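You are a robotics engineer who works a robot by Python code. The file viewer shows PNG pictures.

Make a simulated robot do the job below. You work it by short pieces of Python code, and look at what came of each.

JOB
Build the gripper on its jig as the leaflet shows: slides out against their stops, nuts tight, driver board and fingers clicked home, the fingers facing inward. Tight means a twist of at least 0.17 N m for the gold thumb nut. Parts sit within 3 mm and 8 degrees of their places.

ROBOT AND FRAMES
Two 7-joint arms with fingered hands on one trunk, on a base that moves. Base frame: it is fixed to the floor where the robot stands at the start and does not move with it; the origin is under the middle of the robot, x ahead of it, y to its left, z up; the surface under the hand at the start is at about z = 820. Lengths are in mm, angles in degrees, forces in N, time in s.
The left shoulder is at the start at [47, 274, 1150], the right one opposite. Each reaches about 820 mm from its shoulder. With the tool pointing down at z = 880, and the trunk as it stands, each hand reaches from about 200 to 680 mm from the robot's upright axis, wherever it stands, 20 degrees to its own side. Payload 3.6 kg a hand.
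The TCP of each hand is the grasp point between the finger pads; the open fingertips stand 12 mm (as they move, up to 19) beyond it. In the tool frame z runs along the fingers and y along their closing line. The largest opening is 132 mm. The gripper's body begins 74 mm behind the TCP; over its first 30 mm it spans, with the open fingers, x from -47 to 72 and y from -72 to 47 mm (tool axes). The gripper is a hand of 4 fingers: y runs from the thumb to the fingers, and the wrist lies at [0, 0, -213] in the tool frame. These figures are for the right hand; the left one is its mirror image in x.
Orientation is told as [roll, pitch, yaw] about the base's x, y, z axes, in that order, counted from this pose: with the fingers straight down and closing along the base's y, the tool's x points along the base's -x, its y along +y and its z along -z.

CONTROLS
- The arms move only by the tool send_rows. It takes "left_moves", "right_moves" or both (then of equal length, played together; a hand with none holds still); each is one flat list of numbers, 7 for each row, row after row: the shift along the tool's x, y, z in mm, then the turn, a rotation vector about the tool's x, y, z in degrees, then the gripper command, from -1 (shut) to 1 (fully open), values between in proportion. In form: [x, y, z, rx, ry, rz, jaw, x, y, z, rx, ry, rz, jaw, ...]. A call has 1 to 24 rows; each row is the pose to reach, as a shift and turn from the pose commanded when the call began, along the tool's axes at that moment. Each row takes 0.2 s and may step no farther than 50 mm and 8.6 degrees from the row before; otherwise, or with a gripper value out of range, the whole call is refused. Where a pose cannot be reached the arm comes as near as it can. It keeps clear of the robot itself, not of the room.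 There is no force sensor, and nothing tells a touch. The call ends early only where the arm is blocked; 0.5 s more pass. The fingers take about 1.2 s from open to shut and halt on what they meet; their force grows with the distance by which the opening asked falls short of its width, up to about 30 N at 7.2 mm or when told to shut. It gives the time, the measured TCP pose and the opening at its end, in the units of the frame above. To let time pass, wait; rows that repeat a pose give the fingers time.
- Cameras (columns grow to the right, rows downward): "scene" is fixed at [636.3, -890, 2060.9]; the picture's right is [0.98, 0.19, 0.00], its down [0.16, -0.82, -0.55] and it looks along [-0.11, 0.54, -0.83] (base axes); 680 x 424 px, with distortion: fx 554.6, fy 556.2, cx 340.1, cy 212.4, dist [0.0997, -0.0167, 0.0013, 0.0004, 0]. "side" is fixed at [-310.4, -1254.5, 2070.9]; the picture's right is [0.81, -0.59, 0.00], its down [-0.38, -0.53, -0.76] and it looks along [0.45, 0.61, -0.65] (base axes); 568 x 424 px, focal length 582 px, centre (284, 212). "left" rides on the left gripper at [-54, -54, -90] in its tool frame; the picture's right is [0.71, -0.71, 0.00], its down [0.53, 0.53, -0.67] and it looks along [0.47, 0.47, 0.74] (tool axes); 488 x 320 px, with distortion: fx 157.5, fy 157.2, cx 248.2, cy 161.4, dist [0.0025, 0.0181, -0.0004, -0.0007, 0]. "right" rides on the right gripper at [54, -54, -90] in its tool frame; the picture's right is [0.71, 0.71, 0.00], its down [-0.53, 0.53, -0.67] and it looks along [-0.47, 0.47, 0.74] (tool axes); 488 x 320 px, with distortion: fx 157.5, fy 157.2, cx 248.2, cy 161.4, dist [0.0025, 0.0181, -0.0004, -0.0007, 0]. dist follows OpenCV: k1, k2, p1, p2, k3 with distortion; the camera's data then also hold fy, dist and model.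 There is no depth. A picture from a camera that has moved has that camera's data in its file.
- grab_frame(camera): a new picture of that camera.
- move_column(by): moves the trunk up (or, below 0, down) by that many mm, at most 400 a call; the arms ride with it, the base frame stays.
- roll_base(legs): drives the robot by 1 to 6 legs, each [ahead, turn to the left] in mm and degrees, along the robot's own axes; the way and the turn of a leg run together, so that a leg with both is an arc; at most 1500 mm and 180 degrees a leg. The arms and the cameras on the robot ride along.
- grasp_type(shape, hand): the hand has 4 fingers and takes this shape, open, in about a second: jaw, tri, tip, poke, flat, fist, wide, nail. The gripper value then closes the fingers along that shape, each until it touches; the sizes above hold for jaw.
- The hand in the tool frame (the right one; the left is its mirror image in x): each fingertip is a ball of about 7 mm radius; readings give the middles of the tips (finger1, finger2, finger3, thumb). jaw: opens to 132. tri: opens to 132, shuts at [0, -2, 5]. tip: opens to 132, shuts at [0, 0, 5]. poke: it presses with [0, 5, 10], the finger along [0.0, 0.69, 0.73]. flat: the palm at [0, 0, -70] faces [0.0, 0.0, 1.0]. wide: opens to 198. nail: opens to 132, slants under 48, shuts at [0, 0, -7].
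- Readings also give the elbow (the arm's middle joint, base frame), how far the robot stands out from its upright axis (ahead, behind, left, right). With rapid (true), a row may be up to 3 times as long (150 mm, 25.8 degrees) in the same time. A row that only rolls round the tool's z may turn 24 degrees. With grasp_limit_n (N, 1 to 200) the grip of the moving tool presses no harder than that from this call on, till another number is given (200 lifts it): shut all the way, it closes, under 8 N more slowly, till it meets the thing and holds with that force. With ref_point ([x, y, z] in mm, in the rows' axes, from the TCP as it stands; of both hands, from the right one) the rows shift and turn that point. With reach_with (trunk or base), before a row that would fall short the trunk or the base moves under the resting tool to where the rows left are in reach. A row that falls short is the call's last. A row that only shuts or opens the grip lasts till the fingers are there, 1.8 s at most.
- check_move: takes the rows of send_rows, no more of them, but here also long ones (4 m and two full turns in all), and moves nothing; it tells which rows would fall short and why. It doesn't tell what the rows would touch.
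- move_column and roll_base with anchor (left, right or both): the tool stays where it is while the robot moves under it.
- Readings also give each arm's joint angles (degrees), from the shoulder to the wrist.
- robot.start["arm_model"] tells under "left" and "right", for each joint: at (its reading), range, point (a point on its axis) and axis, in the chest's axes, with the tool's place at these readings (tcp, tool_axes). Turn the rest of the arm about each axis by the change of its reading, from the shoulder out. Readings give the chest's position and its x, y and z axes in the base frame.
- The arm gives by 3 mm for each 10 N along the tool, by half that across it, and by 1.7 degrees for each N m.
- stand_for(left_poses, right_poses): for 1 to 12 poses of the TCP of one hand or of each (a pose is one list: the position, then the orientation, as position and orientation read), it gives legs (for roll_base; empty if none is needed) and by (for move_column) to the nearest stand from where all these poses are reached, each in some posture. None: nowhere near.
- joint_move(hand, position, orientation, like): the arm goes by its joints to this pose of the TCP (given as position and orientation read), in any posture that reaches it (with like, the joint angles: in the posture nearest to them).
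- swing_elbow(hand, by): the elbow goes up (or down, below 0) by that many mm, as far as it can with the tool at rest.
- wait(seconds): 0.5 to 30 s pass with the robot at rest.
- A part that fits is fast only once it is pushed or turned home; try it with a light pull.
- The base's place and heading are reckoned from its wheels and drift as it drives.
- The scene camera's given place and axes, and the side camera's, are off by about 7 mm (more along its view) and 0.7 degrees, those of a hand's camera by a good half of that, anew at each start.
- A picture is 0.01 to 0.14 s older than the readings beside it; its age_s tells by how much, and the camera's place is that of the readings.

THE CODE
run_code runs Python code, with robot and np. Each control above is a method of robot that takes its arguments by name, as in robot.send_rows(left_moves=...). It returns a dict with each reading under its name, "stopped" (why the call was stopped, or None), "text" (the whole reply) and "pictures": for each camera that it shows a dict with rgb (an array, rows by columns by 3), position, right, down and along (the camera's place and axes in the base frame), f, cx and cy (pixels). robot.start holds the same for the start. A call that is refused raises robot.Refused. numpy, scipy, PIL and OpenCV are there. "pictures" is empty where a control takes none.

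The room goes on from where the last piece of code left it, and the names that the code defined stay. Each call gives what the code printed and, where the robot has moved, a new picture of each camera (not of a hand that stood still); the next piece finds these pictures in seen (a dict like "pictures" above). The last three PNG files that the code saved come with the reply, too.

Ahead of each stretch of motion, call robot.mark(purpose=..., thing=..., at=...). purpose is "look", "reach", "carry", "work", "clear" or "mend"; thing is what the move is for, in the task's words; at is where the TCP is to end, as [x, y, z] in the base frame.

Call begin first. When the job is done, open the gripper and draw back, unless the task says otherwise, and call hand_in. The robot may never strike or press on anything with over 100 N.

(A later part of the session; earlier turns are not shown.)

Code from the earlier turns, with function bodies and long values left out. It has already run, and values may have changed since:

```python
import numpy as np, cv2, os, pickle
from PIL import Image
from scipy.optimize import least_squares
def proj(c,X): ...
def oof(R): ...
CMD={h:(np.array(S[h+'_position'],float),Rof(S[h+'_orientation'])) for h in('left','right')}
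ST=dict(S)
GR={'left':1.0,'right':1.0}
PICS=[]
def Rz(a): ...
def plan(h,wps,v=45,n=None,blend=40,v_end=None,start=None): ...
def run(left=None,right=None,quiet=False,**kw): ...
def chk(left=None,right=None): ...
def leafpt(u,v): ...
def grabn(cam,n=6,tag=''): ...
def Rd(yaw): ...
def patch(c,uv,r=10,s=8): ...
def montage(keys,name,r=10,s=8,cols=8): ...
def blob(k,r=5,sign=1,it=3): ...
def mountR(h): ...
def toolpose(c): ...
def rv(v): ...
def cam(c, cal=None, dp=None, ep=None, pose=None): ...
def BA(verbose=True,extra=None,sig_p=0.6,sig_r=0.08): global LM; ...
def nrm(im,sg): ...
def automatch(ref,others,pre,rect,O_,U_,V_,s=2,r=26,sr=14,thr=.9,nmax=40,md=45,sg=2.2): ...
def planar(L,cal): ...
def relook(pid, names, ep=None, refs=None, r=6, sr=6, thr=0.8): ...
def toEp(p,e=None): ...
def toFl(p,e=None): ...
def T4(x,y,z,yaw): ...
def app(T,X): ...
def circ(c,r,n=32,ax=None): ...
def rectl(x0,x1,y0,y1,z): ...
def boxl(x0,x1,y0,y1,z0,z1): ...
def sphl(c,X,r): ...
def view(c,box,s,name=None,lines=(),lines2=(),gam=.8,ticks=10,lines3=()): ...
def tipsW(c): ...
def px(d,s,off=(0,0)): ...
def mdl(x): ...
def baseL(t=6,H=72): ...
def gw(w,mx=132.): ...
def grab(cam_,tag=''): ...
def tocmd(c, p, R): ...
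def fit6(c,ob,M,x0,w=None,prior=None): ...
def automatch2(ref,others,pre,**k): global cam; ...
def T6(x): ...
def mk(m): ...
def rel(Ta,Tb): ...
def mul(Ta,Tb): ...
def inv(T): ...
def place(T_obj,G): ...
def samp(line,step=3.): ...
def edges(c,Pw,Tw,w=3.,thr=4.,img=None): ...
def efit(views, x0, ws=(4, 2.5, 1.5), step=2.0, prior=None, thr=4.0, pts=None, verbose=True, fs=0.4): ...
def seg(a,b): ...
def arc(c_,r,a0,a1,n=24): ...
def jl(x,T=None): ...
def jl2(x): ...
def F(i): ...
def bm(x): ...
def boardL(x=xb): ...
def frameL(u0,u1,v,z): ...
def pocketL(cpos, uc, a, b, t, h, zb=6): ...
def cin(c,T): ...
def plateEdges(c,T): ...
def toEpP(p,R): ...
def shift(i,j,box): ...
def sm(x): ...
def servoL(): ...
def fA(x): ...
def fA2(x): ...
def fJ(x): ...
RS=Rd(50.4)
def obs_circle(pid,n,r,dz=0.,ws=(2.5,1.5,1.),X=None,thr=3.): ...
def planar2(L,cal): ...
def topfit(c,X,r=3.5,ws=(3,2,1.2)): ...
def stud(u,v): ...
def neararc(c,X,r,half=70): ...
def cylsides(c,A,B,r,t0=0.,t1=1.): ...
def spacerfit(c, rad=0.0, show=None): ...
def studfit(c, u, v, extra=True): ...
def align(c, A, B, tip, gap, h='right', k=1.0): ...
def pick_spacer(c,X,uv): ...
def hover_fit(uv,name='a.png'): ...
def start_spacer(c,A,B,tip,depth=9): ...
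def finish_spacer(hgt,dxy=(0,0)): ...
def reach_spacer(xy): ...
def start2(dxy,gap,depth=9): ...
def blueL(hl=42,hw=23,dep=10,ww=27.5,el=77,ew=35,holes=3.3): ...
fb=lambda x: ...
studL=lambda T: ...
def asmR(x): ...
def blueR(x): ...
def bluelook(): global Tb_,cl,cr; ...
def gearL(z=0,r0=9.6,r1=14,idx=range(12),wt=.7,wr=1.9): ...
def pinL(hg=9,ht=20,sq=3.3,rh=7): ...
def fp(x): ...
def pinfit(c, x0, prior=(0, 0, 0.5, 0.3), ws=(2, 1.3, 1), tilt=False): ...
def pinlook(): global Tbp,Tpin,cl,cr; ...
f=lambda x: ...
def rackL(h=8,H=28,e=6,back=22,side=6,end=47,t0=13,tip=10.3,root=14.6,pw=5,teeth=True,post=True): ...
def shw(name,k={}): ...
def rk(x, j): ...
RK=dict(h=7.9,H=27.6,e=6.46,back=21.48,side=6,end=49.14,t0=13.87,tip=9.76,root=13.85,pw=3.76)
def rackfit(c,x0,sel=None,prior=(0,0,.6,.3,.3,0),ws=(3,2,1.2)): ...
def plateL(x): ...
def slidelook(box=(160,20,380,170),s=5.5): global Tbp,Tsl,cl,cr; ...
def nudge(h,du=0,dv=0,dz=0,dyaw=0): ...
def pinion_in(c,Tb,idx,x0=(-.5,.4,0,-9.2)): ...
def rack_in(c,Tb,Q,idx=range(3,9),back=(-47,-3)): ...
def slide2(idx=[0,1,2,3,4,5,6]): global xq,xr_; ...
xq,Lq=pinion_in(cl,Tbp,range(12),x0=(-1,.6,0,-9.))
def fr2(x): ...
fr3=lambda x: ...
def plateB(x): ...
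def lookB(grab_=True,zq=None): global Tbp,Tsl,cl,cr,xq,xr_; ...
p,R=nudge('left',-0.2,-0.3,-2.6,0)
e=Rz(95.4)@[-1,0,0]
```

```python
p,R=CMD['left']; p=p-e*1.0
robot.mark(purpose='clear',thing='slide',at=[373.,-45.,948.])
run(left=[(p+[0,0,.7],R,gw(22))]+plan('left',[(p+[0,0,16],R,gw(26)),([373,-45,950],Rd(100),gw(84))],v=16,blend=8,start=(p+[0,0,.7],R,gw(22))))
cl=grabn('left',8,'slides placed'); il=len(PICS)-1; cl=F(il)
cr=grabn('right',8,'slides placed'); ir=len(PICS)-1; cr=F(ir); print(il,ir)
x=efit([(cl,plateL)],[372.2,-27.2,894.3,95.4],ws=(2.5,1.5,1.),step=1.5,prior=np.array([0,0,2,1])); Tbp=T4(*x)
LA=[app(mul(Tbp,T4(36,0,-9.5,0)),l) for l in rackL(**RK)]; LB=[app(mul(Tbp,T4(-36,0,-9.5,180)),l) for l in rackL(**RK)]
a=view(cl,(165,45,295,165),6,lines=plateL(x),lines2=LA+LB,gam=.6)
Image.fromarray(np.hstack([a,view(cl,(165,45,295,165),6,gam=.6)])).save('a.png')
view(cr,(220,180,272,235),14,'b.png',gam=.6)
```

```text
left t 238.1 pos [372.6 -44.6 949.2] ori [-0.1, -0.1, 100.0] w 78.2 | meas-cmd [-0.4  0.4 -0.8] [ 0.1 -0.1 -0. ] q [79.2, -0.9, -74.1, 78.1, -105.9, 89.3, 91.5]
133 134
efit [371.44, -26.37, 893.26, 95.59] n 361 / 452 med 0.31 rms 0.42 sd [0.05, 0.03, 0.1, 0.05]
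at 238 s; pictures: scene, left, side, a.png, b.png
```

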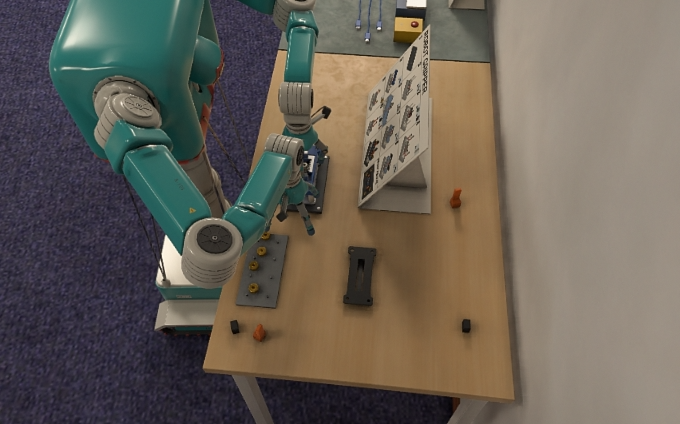

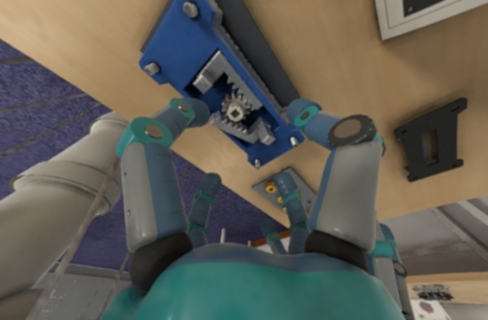

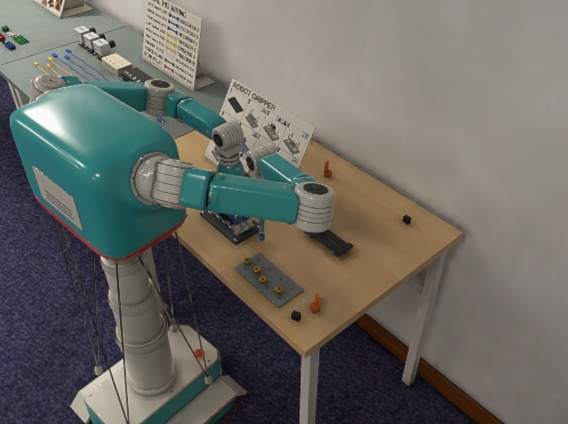

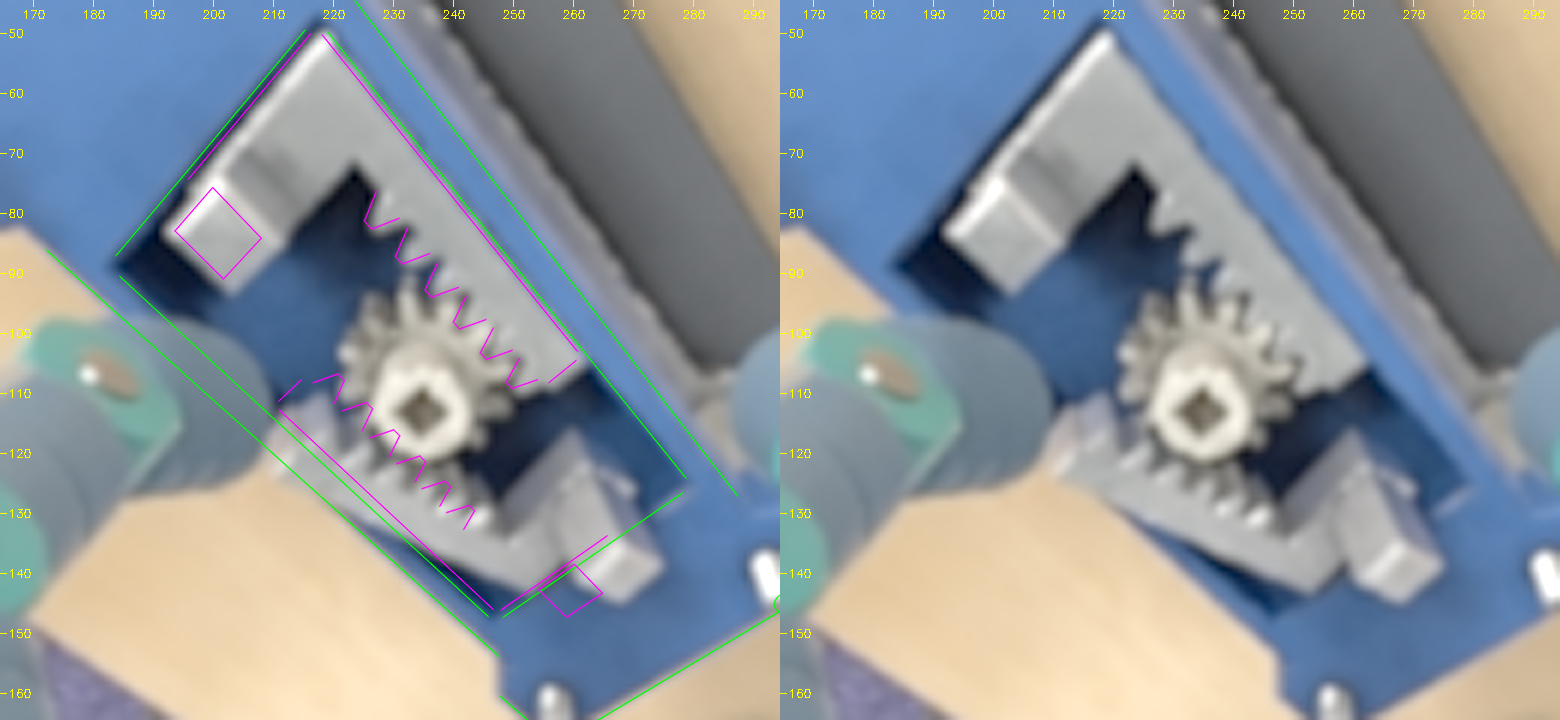

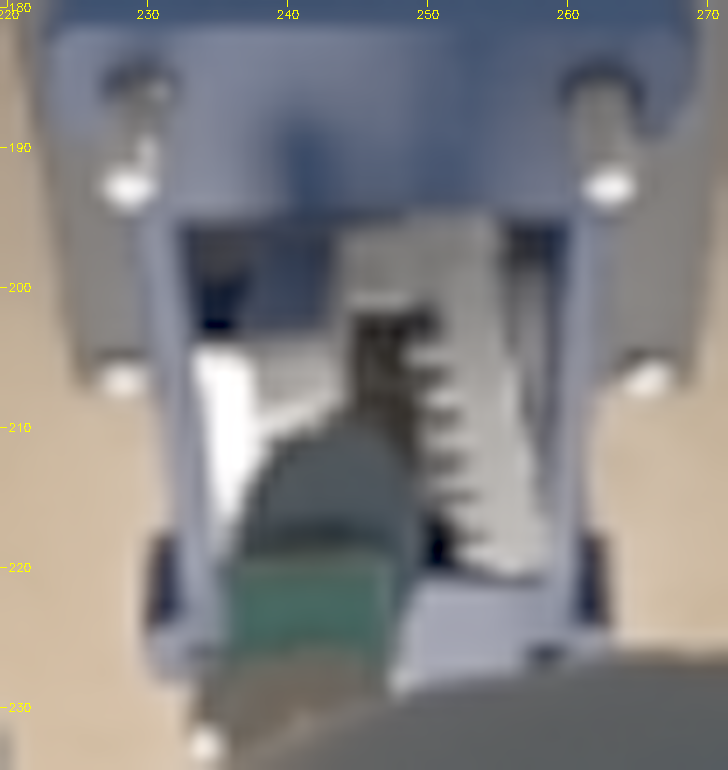

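```python
Tr=T4(370.8,-27.3,894.5,95.3)
Lr0=rackL(**RK)
M={'post':[0,0,27.6],'corner':[6.46,-21.48,7.9],'endback':[-49.14,-21.48,7.9],'t0':[-13.87,-9.76,7.9],'t5':[-45.3,-9.76,7.9]}
oL=px({'post':(1402-780,567),'corner':(1315-780,592),'endback':(1052-780,470),'t0':(1260-780,510)},6,(165,45))
oR=px({'corner':(497,208),'endback':(548,575)},14,(220,180))
def Tof(x): return mul(T6([x[0],x[1],x[2],x[3],x[4],180+x[5]]),T4(0,0,0,0))
def res(x):
    Q=Tof(x); return np.r_[np.concatenate([proj(cl,[app(mul(Tbp,Q),M[k])])[0]-oL[k] for k in oL]),np.concatenate([proj(cr,[app(mul(Tr,Q),M[k])])[0]-oR[k] for k in oR]),x[3]*.05]
s_=least_squares(res,[-35,-5,-8,0,-8,8.]); print(s_.x.round(1),s_.fun.round(1))
fl=lambda x:[app(mul(Tbp,Tof(x)),l) for l in [seg([-47,-21.48,7.9],[5,-21.48,7.9]),seg([6.46,-20,7.9],[6.46,-12,7.9])]+Lr0[3:9]+[rectl(-4.8,4.8,-4.8,4.8,26.4)]]
frr=lambda x:[app(mul(Tr,Tof(x)),l) for l in [seg([-47,-21.48,7.9],[3,-21.48,7.9]),Lr0[2]]+Lr0[3:9]]
xt=efit([(cl,fl),(cr,frr)],s_.x,ws=(1.5,1.2,1),step=.8,prior=np.array([0,0,0,.2,0,0]))
a=view(cl,(200,100,285,160),9,lines=fl(xt),gam=.6); b=view(cr,(230,185,270,228),12.56,lines=frr(xt),gam=.6)
Image.fromarray(np.hstack([a[:540],b[:540]])).save('a.png')
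Q=Tof(xt); print('post top',app(Q,[0,0,27.6]).round(1),'axis',Q[1][:,2].round(3)); print([app(Q,v).round(1) for v in ([6.46,6,0],[6.46,-21.48,0],[-49,-21.48,0],[-30,-12,0])])
```

```text
[-30.7  -5.1  -8.8   8.2 -16.    9.9] [ 0.   0.  -1.1  0.3 -0.3  0.3  1.3 -0.6 -0.3  0.3  0.3 -0.4  0.4]
efit [-30.73, -5.92, -7.05, 5.76, -15.86, 10.15] n 334 / 349 med 0.24 rms 0.34 sd [0.09, 0.13, 0.17, 0.27, 0.29, 0.21]
post top [-38.3  -8.7  19.4] axis [-0.273 -0.099  0.957]
[array([-35.7, -12.9,  -9.2]), array([-40.8,  14.1,  -7.8]), array([11.6, 23.1,  8. ]), array([-4.6, 10.7,  2.1])]
at 238 s; pictures: a.png
```

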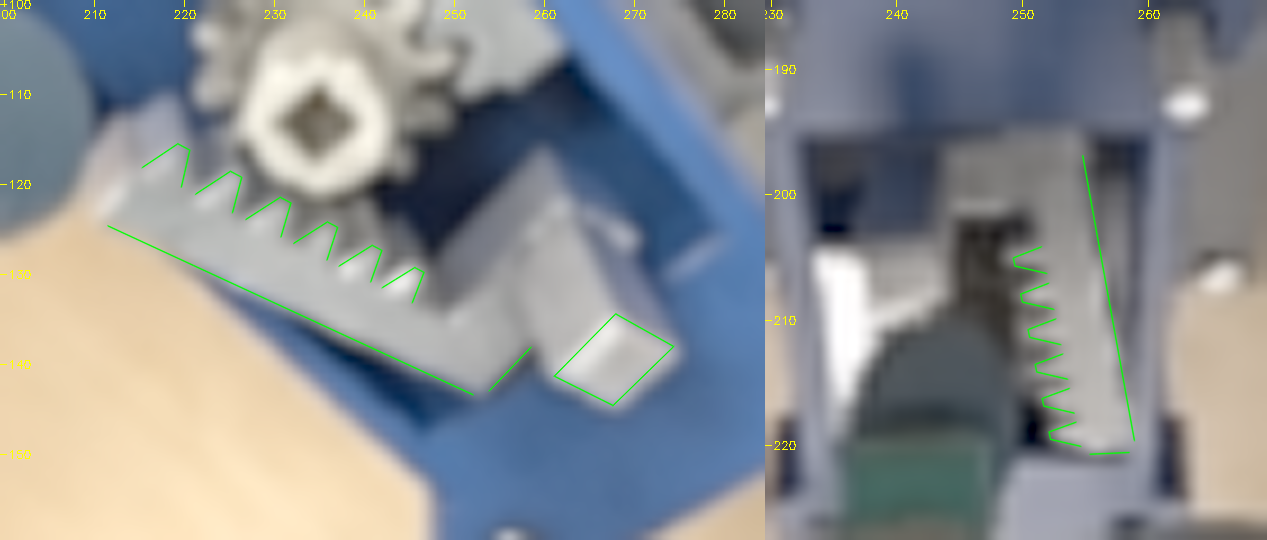

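```python
Tw=mul(Tbp,Tof(xt)); Rg_=Tw[1]@Rd(-180); ax=Tw[1][:,2]; top=app(Tw,[0,0,27.6])
p,R=tocmd(cl,top+ax*14,Rg_); print(p,oof(R))
robot.mark(purpose='mend',thing='slide',at=[float(v) for v in top])
pR=CMD['right'][0]
r_=plan('right',[([392,-275,950],RS,1)],v=30)
l=plan('left',[(p+ax*18,R,gw(40)),(p,R,gw(32))],v=18,blend=10,v_end=5)
l=[(*CMD['left'],GR['left'])]*1+l; r_=r_+[r_[-1]]*(len(l)-len(r_)); print(len(l),len(r_))
t=chk(left=l,right=r_)
if 'every row' in t: r=run(left=l,right=r_)
cl=grabn('left',8,'slide B regrip'); il=len(PICS)-1; cl=F(il); print(il)
fw=lambda T:[app(T,l) for l in rackL(**RK)]
view(cl,(170,90,300,190),7,'a.png',lines=fw(Tw),gam=.6)
```

```text
[386.53910443 -67.7477014  926.95419776] [  3.0880333  -16.54712782 105.28736762]
10 10
left hand would fall short: row 5, 6, 7, 8, 9, 10 (row 5: the arm would meet the robot's body; short by 8.0 mm and 4.0 degrees; no clear posture reaches the last pose from here; it does with the tool turned by [-15.0, -26.0, -5.0] degrees about the base axes; with reach_with the robot looks for a place from which the rows are in reach)
135
at 238 s; pictures: scene, side, a.png
```

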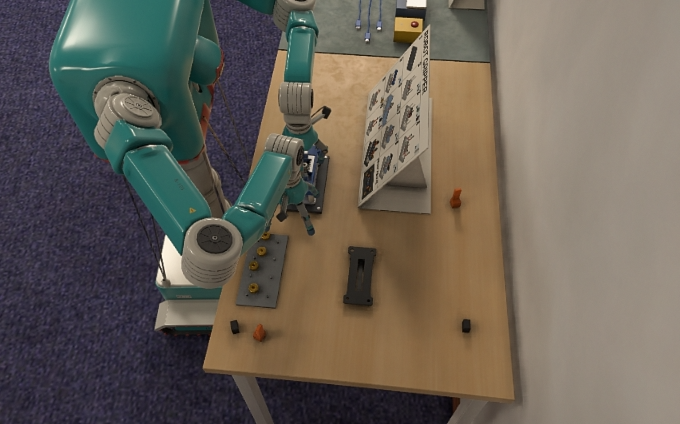

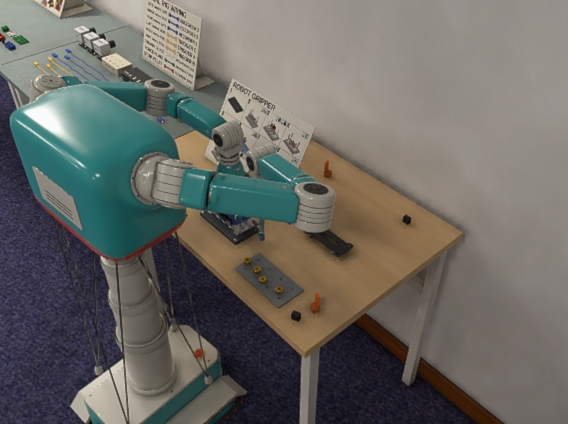

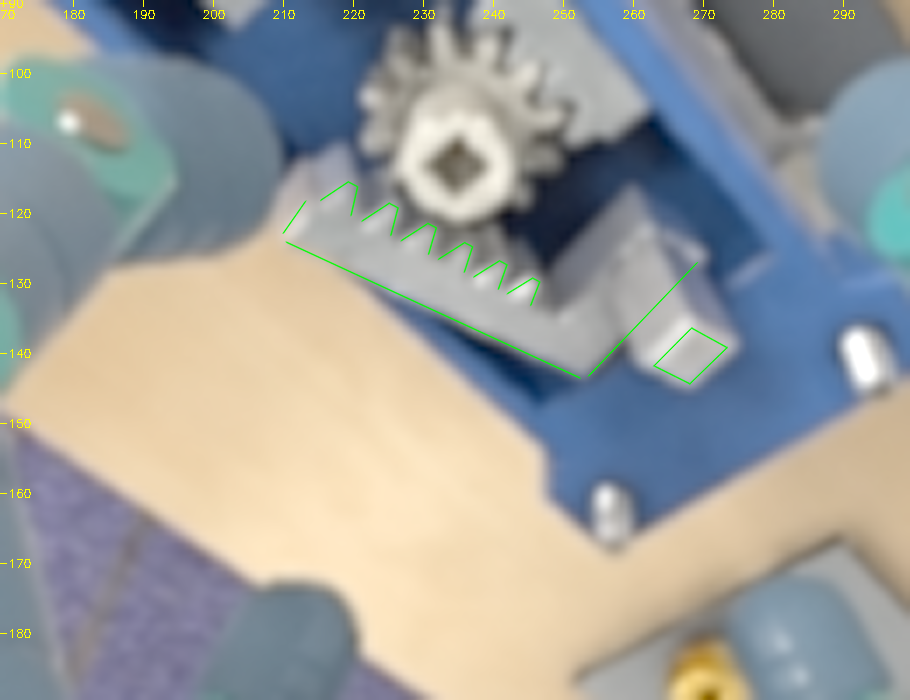

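```python
Rg_=Tw[1]@Rd(0); top=app(mul(Tr,Tof(xt)),[0,0,27.6]); p=top+ax*15; print(p,oof(Rg_))
robot.mark(purpose='mend',thing='slide',at=[float(v) for v in top])
r_=plan('right',[([388,-150,962],Rd(-25),gw(70)),(p+ax*24,Rg_,gw(38)),(p,Rg_,gw(32))],v=46,blend=15,v_end=5)
l=plan('left',[([362,60,965],Rd(125),gw(100)),([356,135,955],Rd(140.4),1)],v=36,blend=30)
l=l+[l[-1]]*(len(r_)-len(l)); print(len(l),len(r_))
t=chk(left=l,right=r_)
if 'every row' in t:
    r=run(left=l,right=r_)
    cr=grabn('right',8,'slide B regrip'); ir=len(PICS)-1; cr=F(ir)
    cl=grabn('left',8,'slide B regrip'); il=len(PICS)-1; cl=F(il); print(ir,il)
    view(cr,(190,60,320,180),7,'a.png',lines=fw(mul(Tr,Tof(xt))),gam=.6)
```

```text
[384.82837256 -68.52320629 928.21226123] [ -2.96125033  16.62059912 -74.69415603]
19 19
every row is in reach
left t 242.4 pos [355.6 135.9 954.4] ori [-0.5, -0.1, 140.3] w 132.0 | meas-cmd [-0.4  0.9 -0.6] [ 0.4 -0.2 -0.1] q [67.5, 30.0, -69.8, 109.9, -107.4, 93.8, 129.3]
right t 242.4 pos [383.2 -69.4 925.9] ori [-3.1, 16.6, -74.5] w 31.4 | meas-cmd [-1.6 -0.9 -2.3] [-0.1  0.1  0.2] q [49.2, 49.5, -59.6, 119.3, 75.3, -79.0, 68.3]
136 137
at 242 s; pictures: scene, right, left, side, a.png
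```

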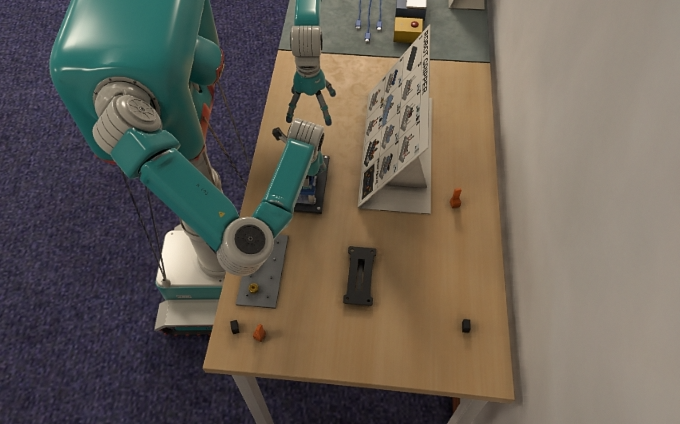

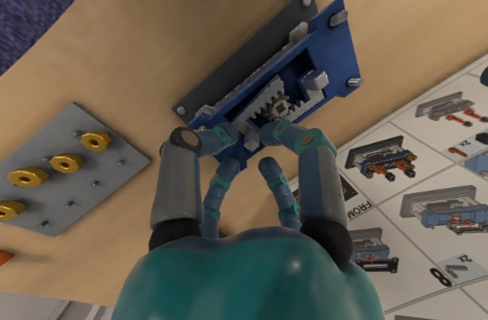

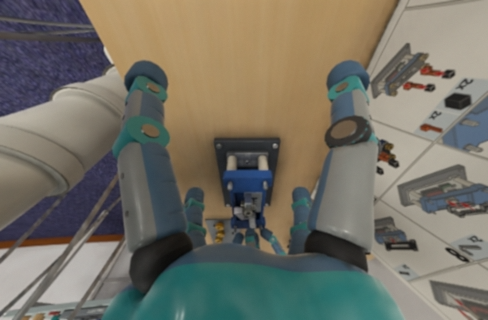

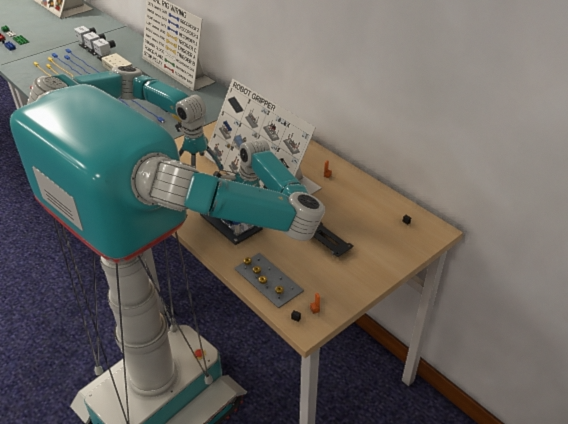

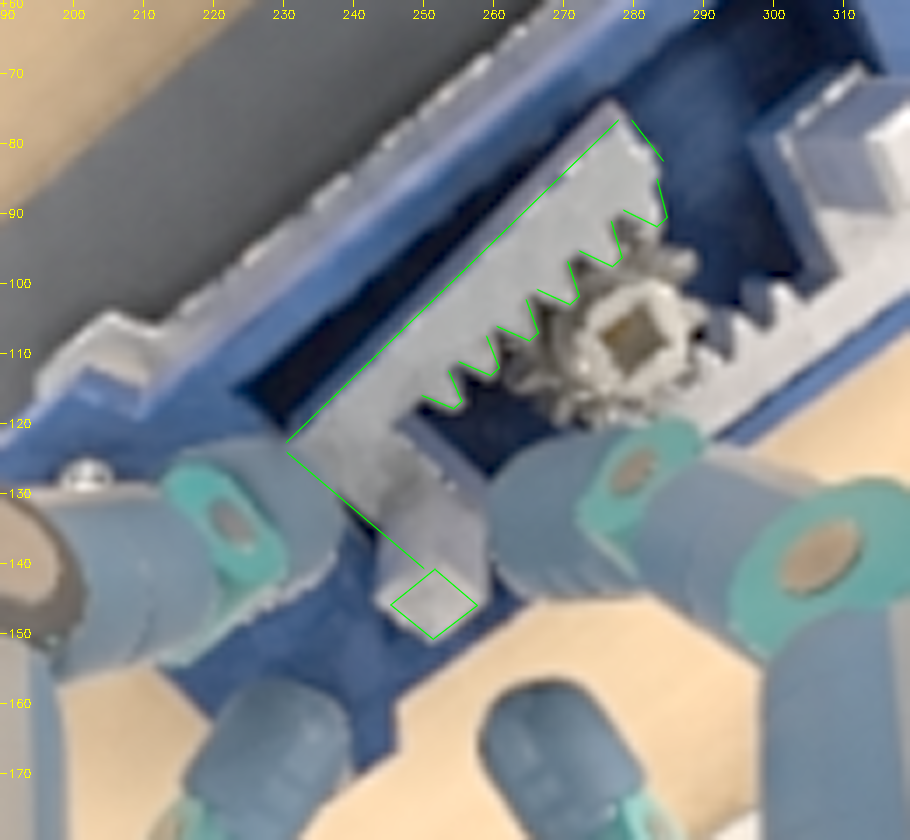

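```python
Tw=mul(Tr,Tof(xt)); ax=Tw[1][:,2]
p,R=tocmd(cr,app(Tw,[0,0,27.6-0.7]),Tw[1]@Rd(0)); p0=CMD['right'][0]; print(p-p0)
p=p-np.array([-1.6,-.9,-2.3])*-0.3   # part of the lag will unwind
run(right=[(p0+(p-p0)*.5,R,gw(26)),(p+ax*1.5,R,gw(22)),(p,R,gw(20)),(p,R,-1),(p,R,-1),(p,R,-1)],grasp_limit_n=12); print(ST['right_fingertips'])
cr=grabn('right',8,'slide B gripped'); ir=len(PICS)-1; cr=F(ir)
def rack6(c,T0,prior=(0,0,1.,.4,.4,.2)):
    Tx=lambda x:mul(T0,mul(T4(0,0,22,0),mul(T6(x),T4(0,0,-22,0))))
    f=lambda x:[app(Tx(x),l) for l in [seg([-48,-21.48,7.9],[-4,-21.48,7.9]),Lr0[2]]+Lr0[3:9]+[rectl(-4.7,4.7,-4.7,4.7,26.6)]]
    x=efit([(c,f)],np.zeros(6),ws=(2.5,1.5,1),step=.6,prior=np.array(prior)); return Tx(x),f(x)
Tw2,L=rack6(cr,Tw); Gs=rel(cr['tool'],mul(Tw2,T4(0,0,27.6,0))); print(Gs[0],Gs[1].round(3))
view(cr,(210,60,320,180),7,'a.png',lines=L,gam=.6)
```

```text
[ -0.15404434   5.09602132 -13.19872973]
right t 244.6 pos [383.3 -64.  913.2] ori [-3.2, 16.4, -75.1] w 5.3 | meas-cmd [-0.9 -0.3 -1.1] [-0.3  0.3  0.1] q [48.3, 48.0, -60.7, 117.7, 73.4, -78.1, 68.4]
[[8.8, -0.7, 5.1], [-0.1, 8.9, 6.1], [-10.5, -0.2, 5.3], [-0.1, -9.2, 4.9]]
efit [0.41, -0.06, -0.29, -2.87, 7.08, 2.2] n 235 / 247 med 0.29 rms 0.36 sd [0.08, 0.1, 0.18, 0.62, 0.84, 0.35]
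[-1.26221622  0.39288847 -0.3543924 ] [[-0.991  0.045 -0.125]
 [ 0.039  0.998  0.049]
 [ 0.127  0.044 -0.991]]
at 245 s; pictures: scene, right, side, a.png
```

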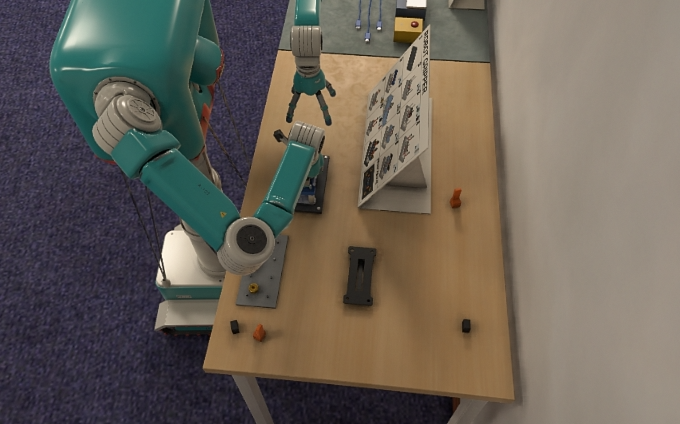

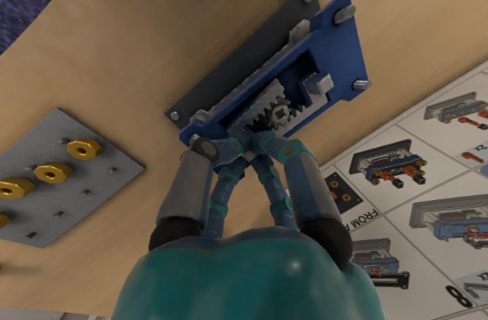

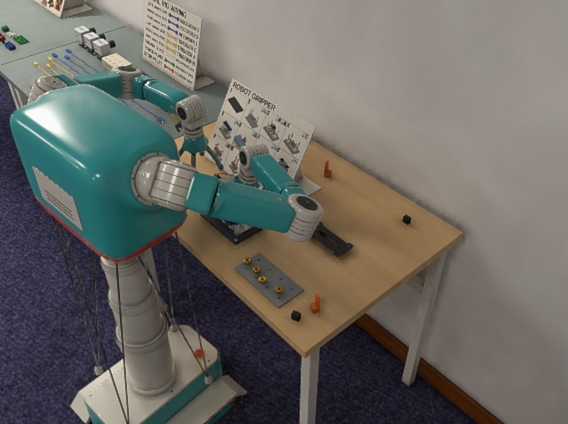

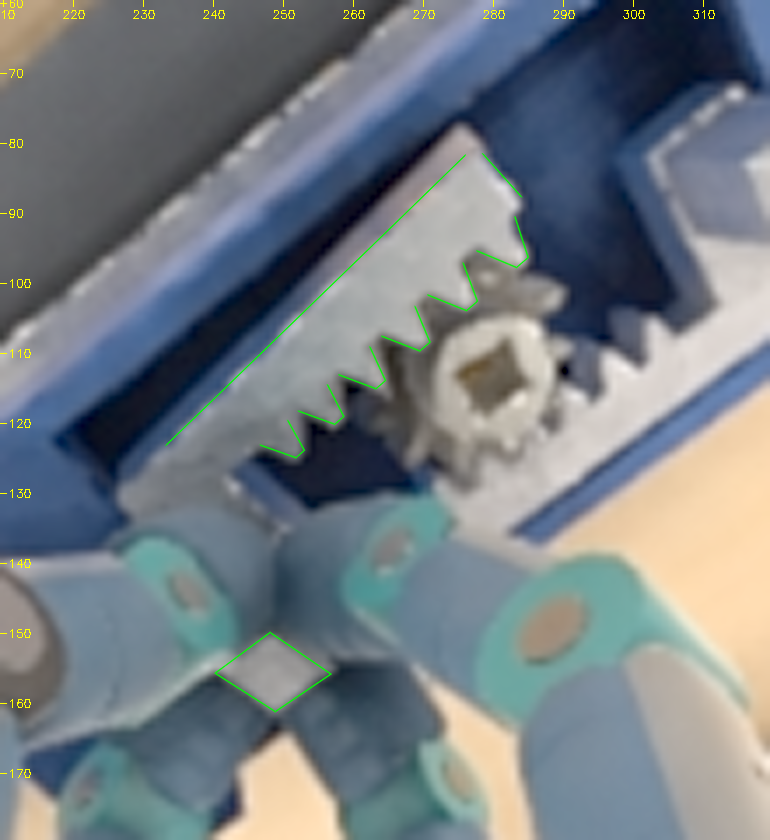

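```python
Gs=rel(cr['tool'],mul(Tw,T4(0.3,0,27.4,0))); print(Gs[0])
pe,Re=place(mul(Tr,T4(-35.4,0.3,7+27.6,180)),Gs); pe,Re=tocmd(cr,pe,Re); pe=pe+np.array([-0.9,-.3,-1.1])*.5; print(pe,oof(Re))
p,R=CMD['right']
r_=plan('right',[(p+[0,0.5,9],R,-1),(pe,Re,-1)],v=16,blend=6,v_end=4); print(len(r_))
run(right=r_); print(ST['right_fingertips'])
cr=grabn('right',8,'slide B level'); ir=len(PICS)-1; cr=F(ir)
cl=grabn('left',8,'slide B level'); il=len(PICS)-1; cl=F(il); print(ir,il)
def plateA(x,sg=-1):
    # visible edges from the camera on the bar's side; sg=-1 for the slide at -u
    L=[seg([30,-27.43,0],[-50,-27.43,0]),seg([-17,-22.54,0],[-41,-22.54,0]),seg([-43.14,-21,0],[-43.14,-9,0]),seg([-5,22.54,0],[-24,22.54,0]),seg([-5,27.43,0],[-24,27.43,0]),seg([-58,34.2,0],[-72,34.2,0]),seg([-76.85,-20,0],[-76.85,28,0]),circ([-66,25,12.5],2.3),circ([-66,-25,12.5],2.3)]
    return [app(mul(T4(*x),T4(0,0,0,0 if sg>0 else 180)),l) for l in L]
x=efit([(cr,plateA)],[370.8,-27.3,894.5,95.3],ws=(2.5,1.5,1.),step=1.,prior=np.array([0,0,1.,1.])); Tbp=T4(*x)
Tsl=mul(cr['tool'],Gs); Tw2,L=rack6(cr,mul(Tsl,T4(0,0,-27.6,0)))
view(cr,(190,0,390,180),6,'a.png',lines=plateA(x),lines2=[app(Tsl,l-[0,0,27.6]) for l in rackL(**RK)],lines3=L,gam=.6)
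view(cl,(225,170,275,240),12,'b.png',lines=plateL([371.9,-27,894,95.4]),gam=.6)
```

```text
[-0.46107533  0.17071374 -0.49657547]
[374.64342215 -61.67086783 929.13096227] [ 1.30408219e-01  7.52023597e-02 -8.48781752e+01]
10
right t 246.9 pos [375.1 -61.8 928.7] ori [-0.1, 0.1, -84.7] w 5.2 | meas-cmd [ 0.5 -0.1 -0.4] [0.  0.2 0.2] q [56.6, 40.1, -66.2, 119.9, 67.4, -94.7, 91.7]
[[7.8, 0.2, 5.0], [-0.1, 8.9, 6.1], [-10.5, -0.2, 5.3], [-0.1, -9.2, 4.9]]
139 140
efit [370.89, -28.33, 895.26, 95.34] n 202 / 244 med 0.15 rms 0.31 sd [0.06, 0.07, 0.16, 0.07]
efit [0.23, 0.08, -0.35, -3.23, 3.74, 1.6] n 243 / 247 med 0.26 rms 0.37 sd [0.07, 0.11, 0.2, 0.66, 1.02, 0.4]
at 247 s; pictures: scene, right, side, a.png, b.png
```

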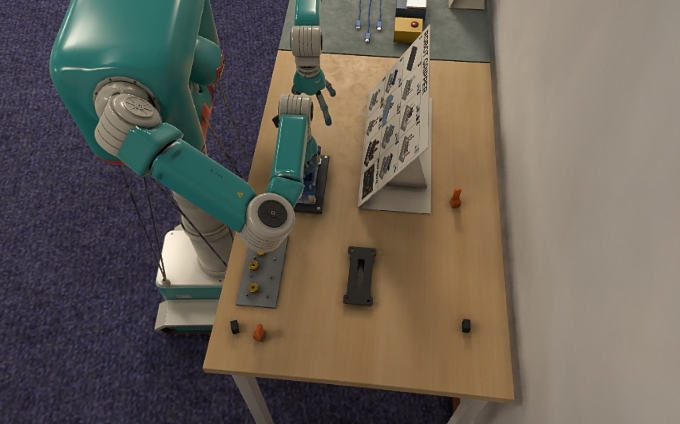

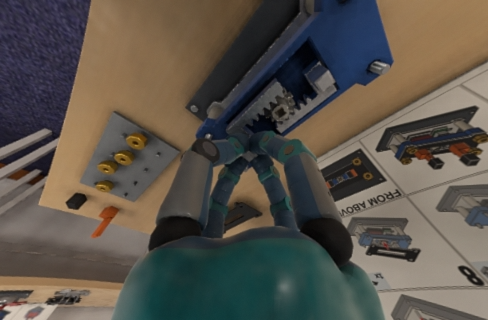

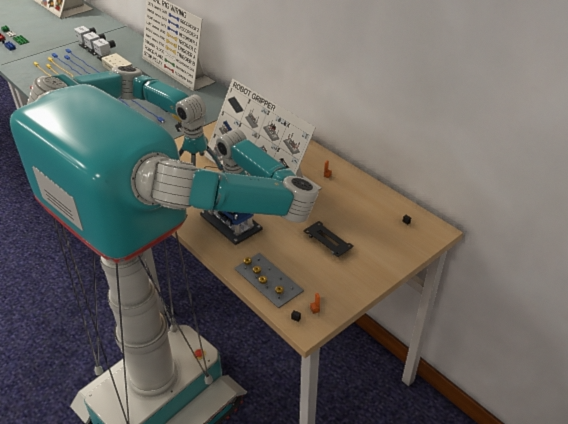

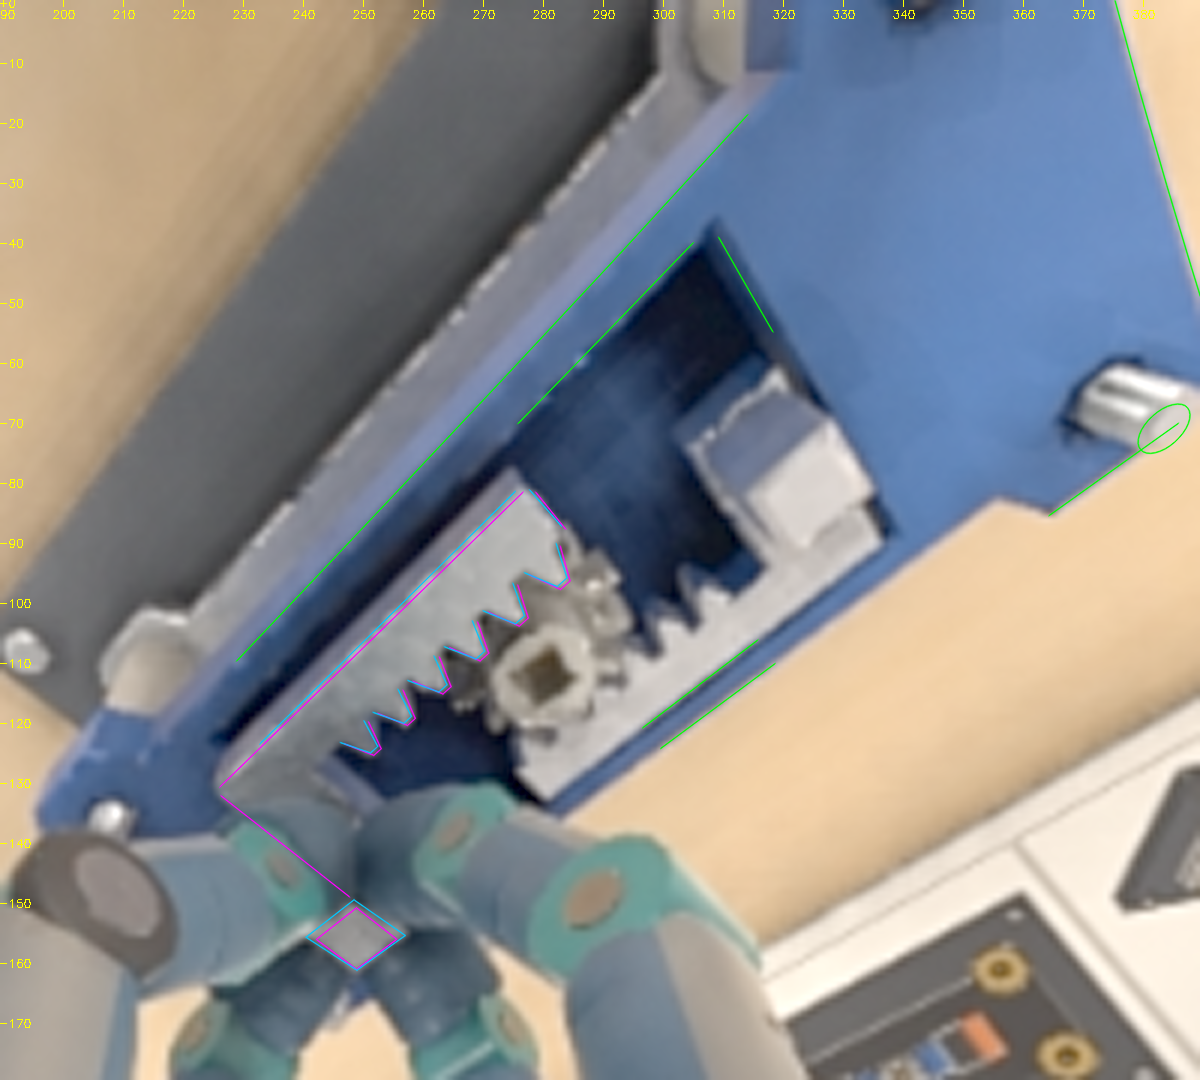

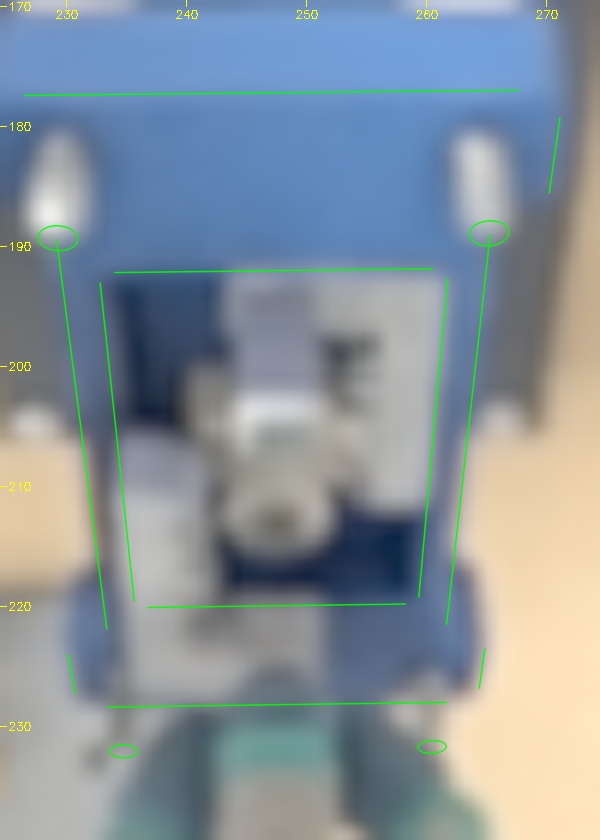

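```python
def plateFar(x): return [app(T4(*x),l) for l in [seg([76.85,-28,0],[76.85,28,0]),seg([76.85,-28,-15],[76.85,28,-15]),seg([43.14,8,0],[43.14,21,0]),seg([42,22.54,0],[12,22.54,0]),seg([42,-22.54,0],[-20,-22.54,0]),seg([20,-27.43,0],[-35,-27.43,0]),seg([20,27.43,0],[-35,27.43,0]),seg([-43.14,-20,0],[-43.14,-8,0]),seg([74,34.2,0],[58,34.2,0]),seg([74,-34.2,0],[58,-34.2,0])]]
y=efit([(cl,plateFar)],[371.9,-27,894,95.4],ws=(2,1.3,1),step=1.,prior=np.array([0,0,1.,1.])); Tlp=T4(*y)
def lookB2(Q0,prior=(0,0,.3,.5,.3,.1),two=True):
    global xq
    Tx=lambda x:mul(Q0,mul(T4(0,0,22,0),mul(T6(x),T4(0,0,-22,0))))
    f=lambda x:[app(mul(Tbp,Tx(x)),l) for l in [seg([-48,-21.48,7.9],[-4,-21.48,7.9]),Lr0[2]]+Lr0[3:9]+[rectl(-4.7,4.7,-4.7,4.7,26.6)]]
    g=lambda x:[app(mul(Tlp,Tx(x)),l) for l in [seg([-48,-21.48,7.9],[3,-21.48,7.9]),seg([-49.14,-20.5,7.9],[-49.14,-14.5,7.9]),seg([-49.14,-20.5,0],[-49.14,-14.5,0])]]
    x=efit([(cr,f)]+([(cl,g)] if two else []),np.zeros(6),ws=(2,1.3,1),step=.6,prior=np.array(prior)); Q=Tx(x)
    xq,Lq=pinion_in(cr,Tbp,[0,6,7,8,9,10,11],x0=(0,.6,0,-9.5))
    print('foot',app(Q,[0,0,0]).round(2),'end corner',app(Q,[6.46,-21.48,0]).round(2),'gap',app(Q,[-35.86,-12,0]).round(2),'free back',app(Q,[-49,-21.48,0]).round(2),'pinion tooth',app(T4(xq[0],xq[1],xq[3],xq[2]),[0,12,8.3]).round(2))
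    a=view(cr,(215,60,325,170),6,lines=f(x),lines3=Lq,gam=.6); b=view(cl,(225,170,275,240),9.43,lines=plateFar(y),lines2=g(x),gam=.6)
    Image.fromarray(np.hstack([a[:660],b[:660]])).save('a.png'); return Q
Q0=rel(Tbp,mul(Tsl,T4(0,0,-27.6,0))); Qb=lookB2(Q0)
```

```text
efit [372.26, -28.98, 892.42, 94.46] n 329 / 371 med 0.24 rms 0.41 sd [0.09, 0.39, 0.35, 0.12]
efit [-0.07, -0.28, 0.32, -3.01, -0.69, -0.15] n 335 / 352 med 0.22 rms 0.32 sd [0.08, 0.11, 0.21, 0.5, 0.33, 0.18]
efit [1.19, -0.78, -4.06, -9.89] n 232 / 287 med 0.31 rms 0.39 sd [0.07, 0.2, 0.32, 0.41]
foot [-34.48   0.46   7.07] end corner [-40.92  21.91   8.26] gap [ 1.39 12.44  7.37] free back [14.53 21.91  7.75] pinion tooth [ 2.04 11.19 -1.59]
at 247 s; pictures: a.png
```

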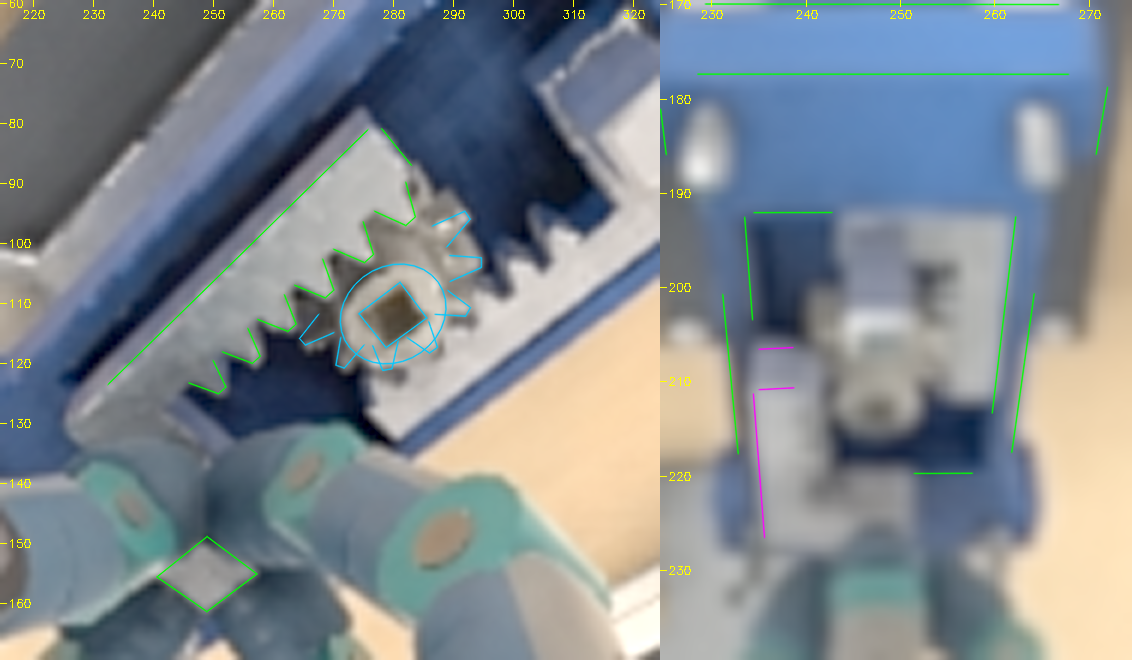

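```python
c=F(133); Tb3=T4(371.44,-26.37,893.26,95.59)
xq3,L3=pinion_in(c,Tb3,[6,7,8,9,10,11,0,1],x0=(0,.6,0,-9.))
xa3_,La=rack_in(c,Tb3,T4(35.4,0,18.6,0))
xa4_,La2=rack_in(cr,Tbp,T4(35.4,0,18.1,0),idx=[3,4],back=(-45,0))
a=view(c,(205,75,265,135),9,lines=L3,lines2=La,gam=.7)
ims=[a,view(cr,(255,85,305,135),10.8,gam=.8),view(F(136),(255,80,305,130),10.8,gam=.8)]
Image.fromarray(np.hstack([i[:540] for i in ims])).save('a.png')
```

```text
efit [0.15, -0.12, -1.38, -8.91] n 295 / 308 med 0.21 rms 0.32 sd [0.07, 0.08, 0.25, 0.21]
efit [35.04, -0.42, 19.3, 0.17] n 239 / 279 med 0.2 rms 0.37 sd [0.08, 0.09, 0.29, 0.13]
efit [35.92, -1.62, 18.16, 0.44] n 183 / 201 med 0.12 rms 0.25 sd [0.04, 0.13, 0.18, 0.16]
at 247 s; pictures: a.png
```

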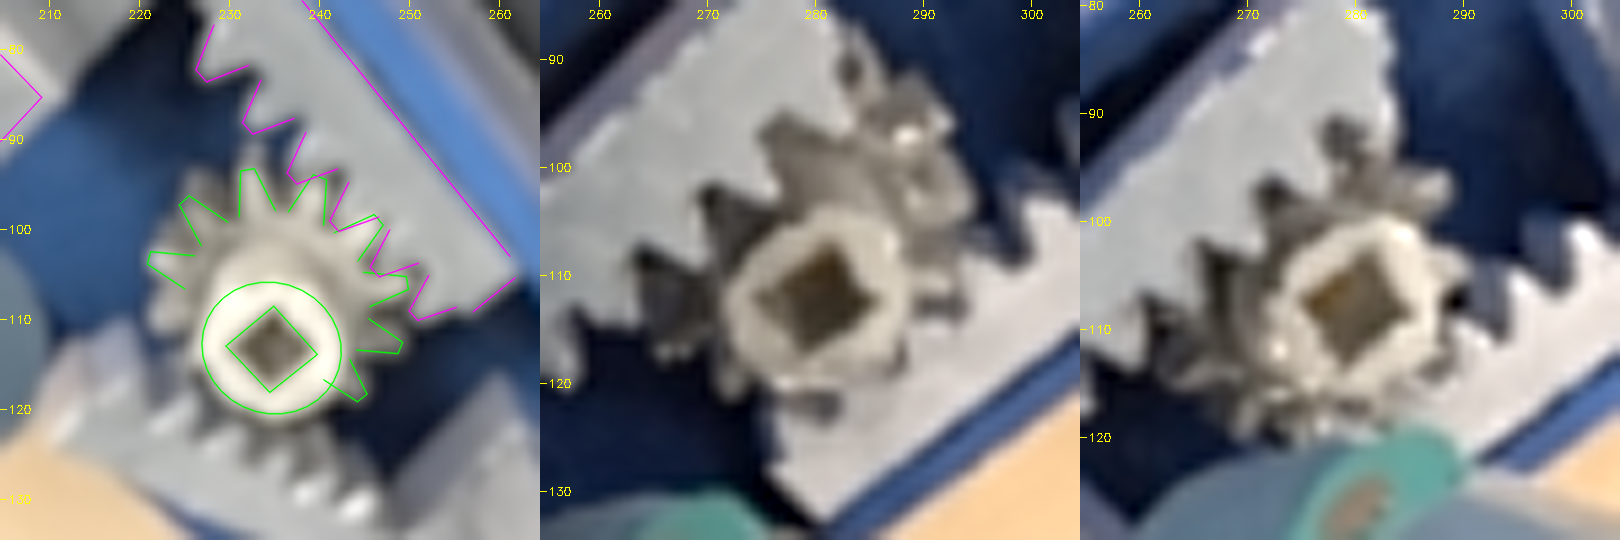

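```python
def rotabout(h,Rw,pt):
    p,R=CMD[h]; return pt+Rw@(p-pt),Rw@R
p,R=CMD['right']; Rw=rv(np.array(Rz(275.4)@[1.5,0,0])); print(Rw.round(3))
pt=app(Tbp,[-35,12,7]); p=pt+Rw@(p-pt); R=Rw@R
p=p+Rz(95.4)@np.array([0,-0.5,-5.2])
run(right=plan('right',[(p,R,-1)],v=3.5))
Gs=rel(cr['tool'],mul(Tbp,mul(Qb,T4(0,0,27.6,0))))
def lookB3(two=True):
    global cr,cl,Tbp,Tsl,Qb
    cr=grabn('right',8,'slide B'); ir=len(PICS)-1; cr=F(ir)
    cl=grabn('left',8,'slide B'); il=len(PICS)-1; cl=F(il); print(ir,il)
    x=efit([(cr,plateA)],[370.8,-28,895,95.3],ws=(2.5,1.5,1.),step=1.,prior=np.array([0,0,1.,1.])); Tbp=T4(*x)
    Tsl=mul(cr['tool'],Gs); Q0=rel(Tbp,mul(Tsl,T4(0,0,-27.6,0))); print('by hand foot',Q0[0].round(2))
    Qb=lookB2(Q0,two=two); rack_in(cr,Tbp,T4(35.8,-1,18.1,0),idx=[3,4],back=(-45,0))
lookB3()
```

```text
[[ 1.    -0.    -0.026]
 [-0.     1.    -0.002]
 [ 0.026  0.002  1.   ]]
right t 247.9 pos [374.9 -60.9 923. ] ori [1.6, 0.2, -84.7] w 5.2 | meas-cmd [ 0.5  0.8 -1.3] [0.1 0.  0.2] q [56.1, 40.1, -67.0, 120.5, 64.9, -94.3, 92.4]
141 142
efit [371.28, -28.1, 893.96, 96.0] n 202 / 244 med 0.34 rms 0.42 sd [0.08, 0.07, 0.15, 0.07]
by hand foot [-34.65   0.27   2.12]
efit [0.05, 0.11, -0.22, 0.36, 1.0, 0.62] n 339 / 352 med 0.24 rms 0.33 sd [0.07, 0.11, 0.2, 0.44, 0.32, 0.18]
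efit [1.03, -0.66, -2.84, -9.57] n 256 / 287 med 0.25 rms 0.39 sd [0.05, 0.11, 0.29, 0.19]
foot [-3.432e+01  3.000e-02  1.900e+00] end corner [-40.75  21.51   2.2 ] gap [ 1.56 11.97  2.5 ] free back [14.71 21.42  2.81] pinion tooth [ 1.62 11.33 -1.27]
efit [35.86, -1.86, 18.11, -0.16] n 179 / 201 med 0.13 rms 0.24 sd [0.04, 0.13, 0.17, 0.15]
at 248 s; pictures: scene, right, side, a.png
```

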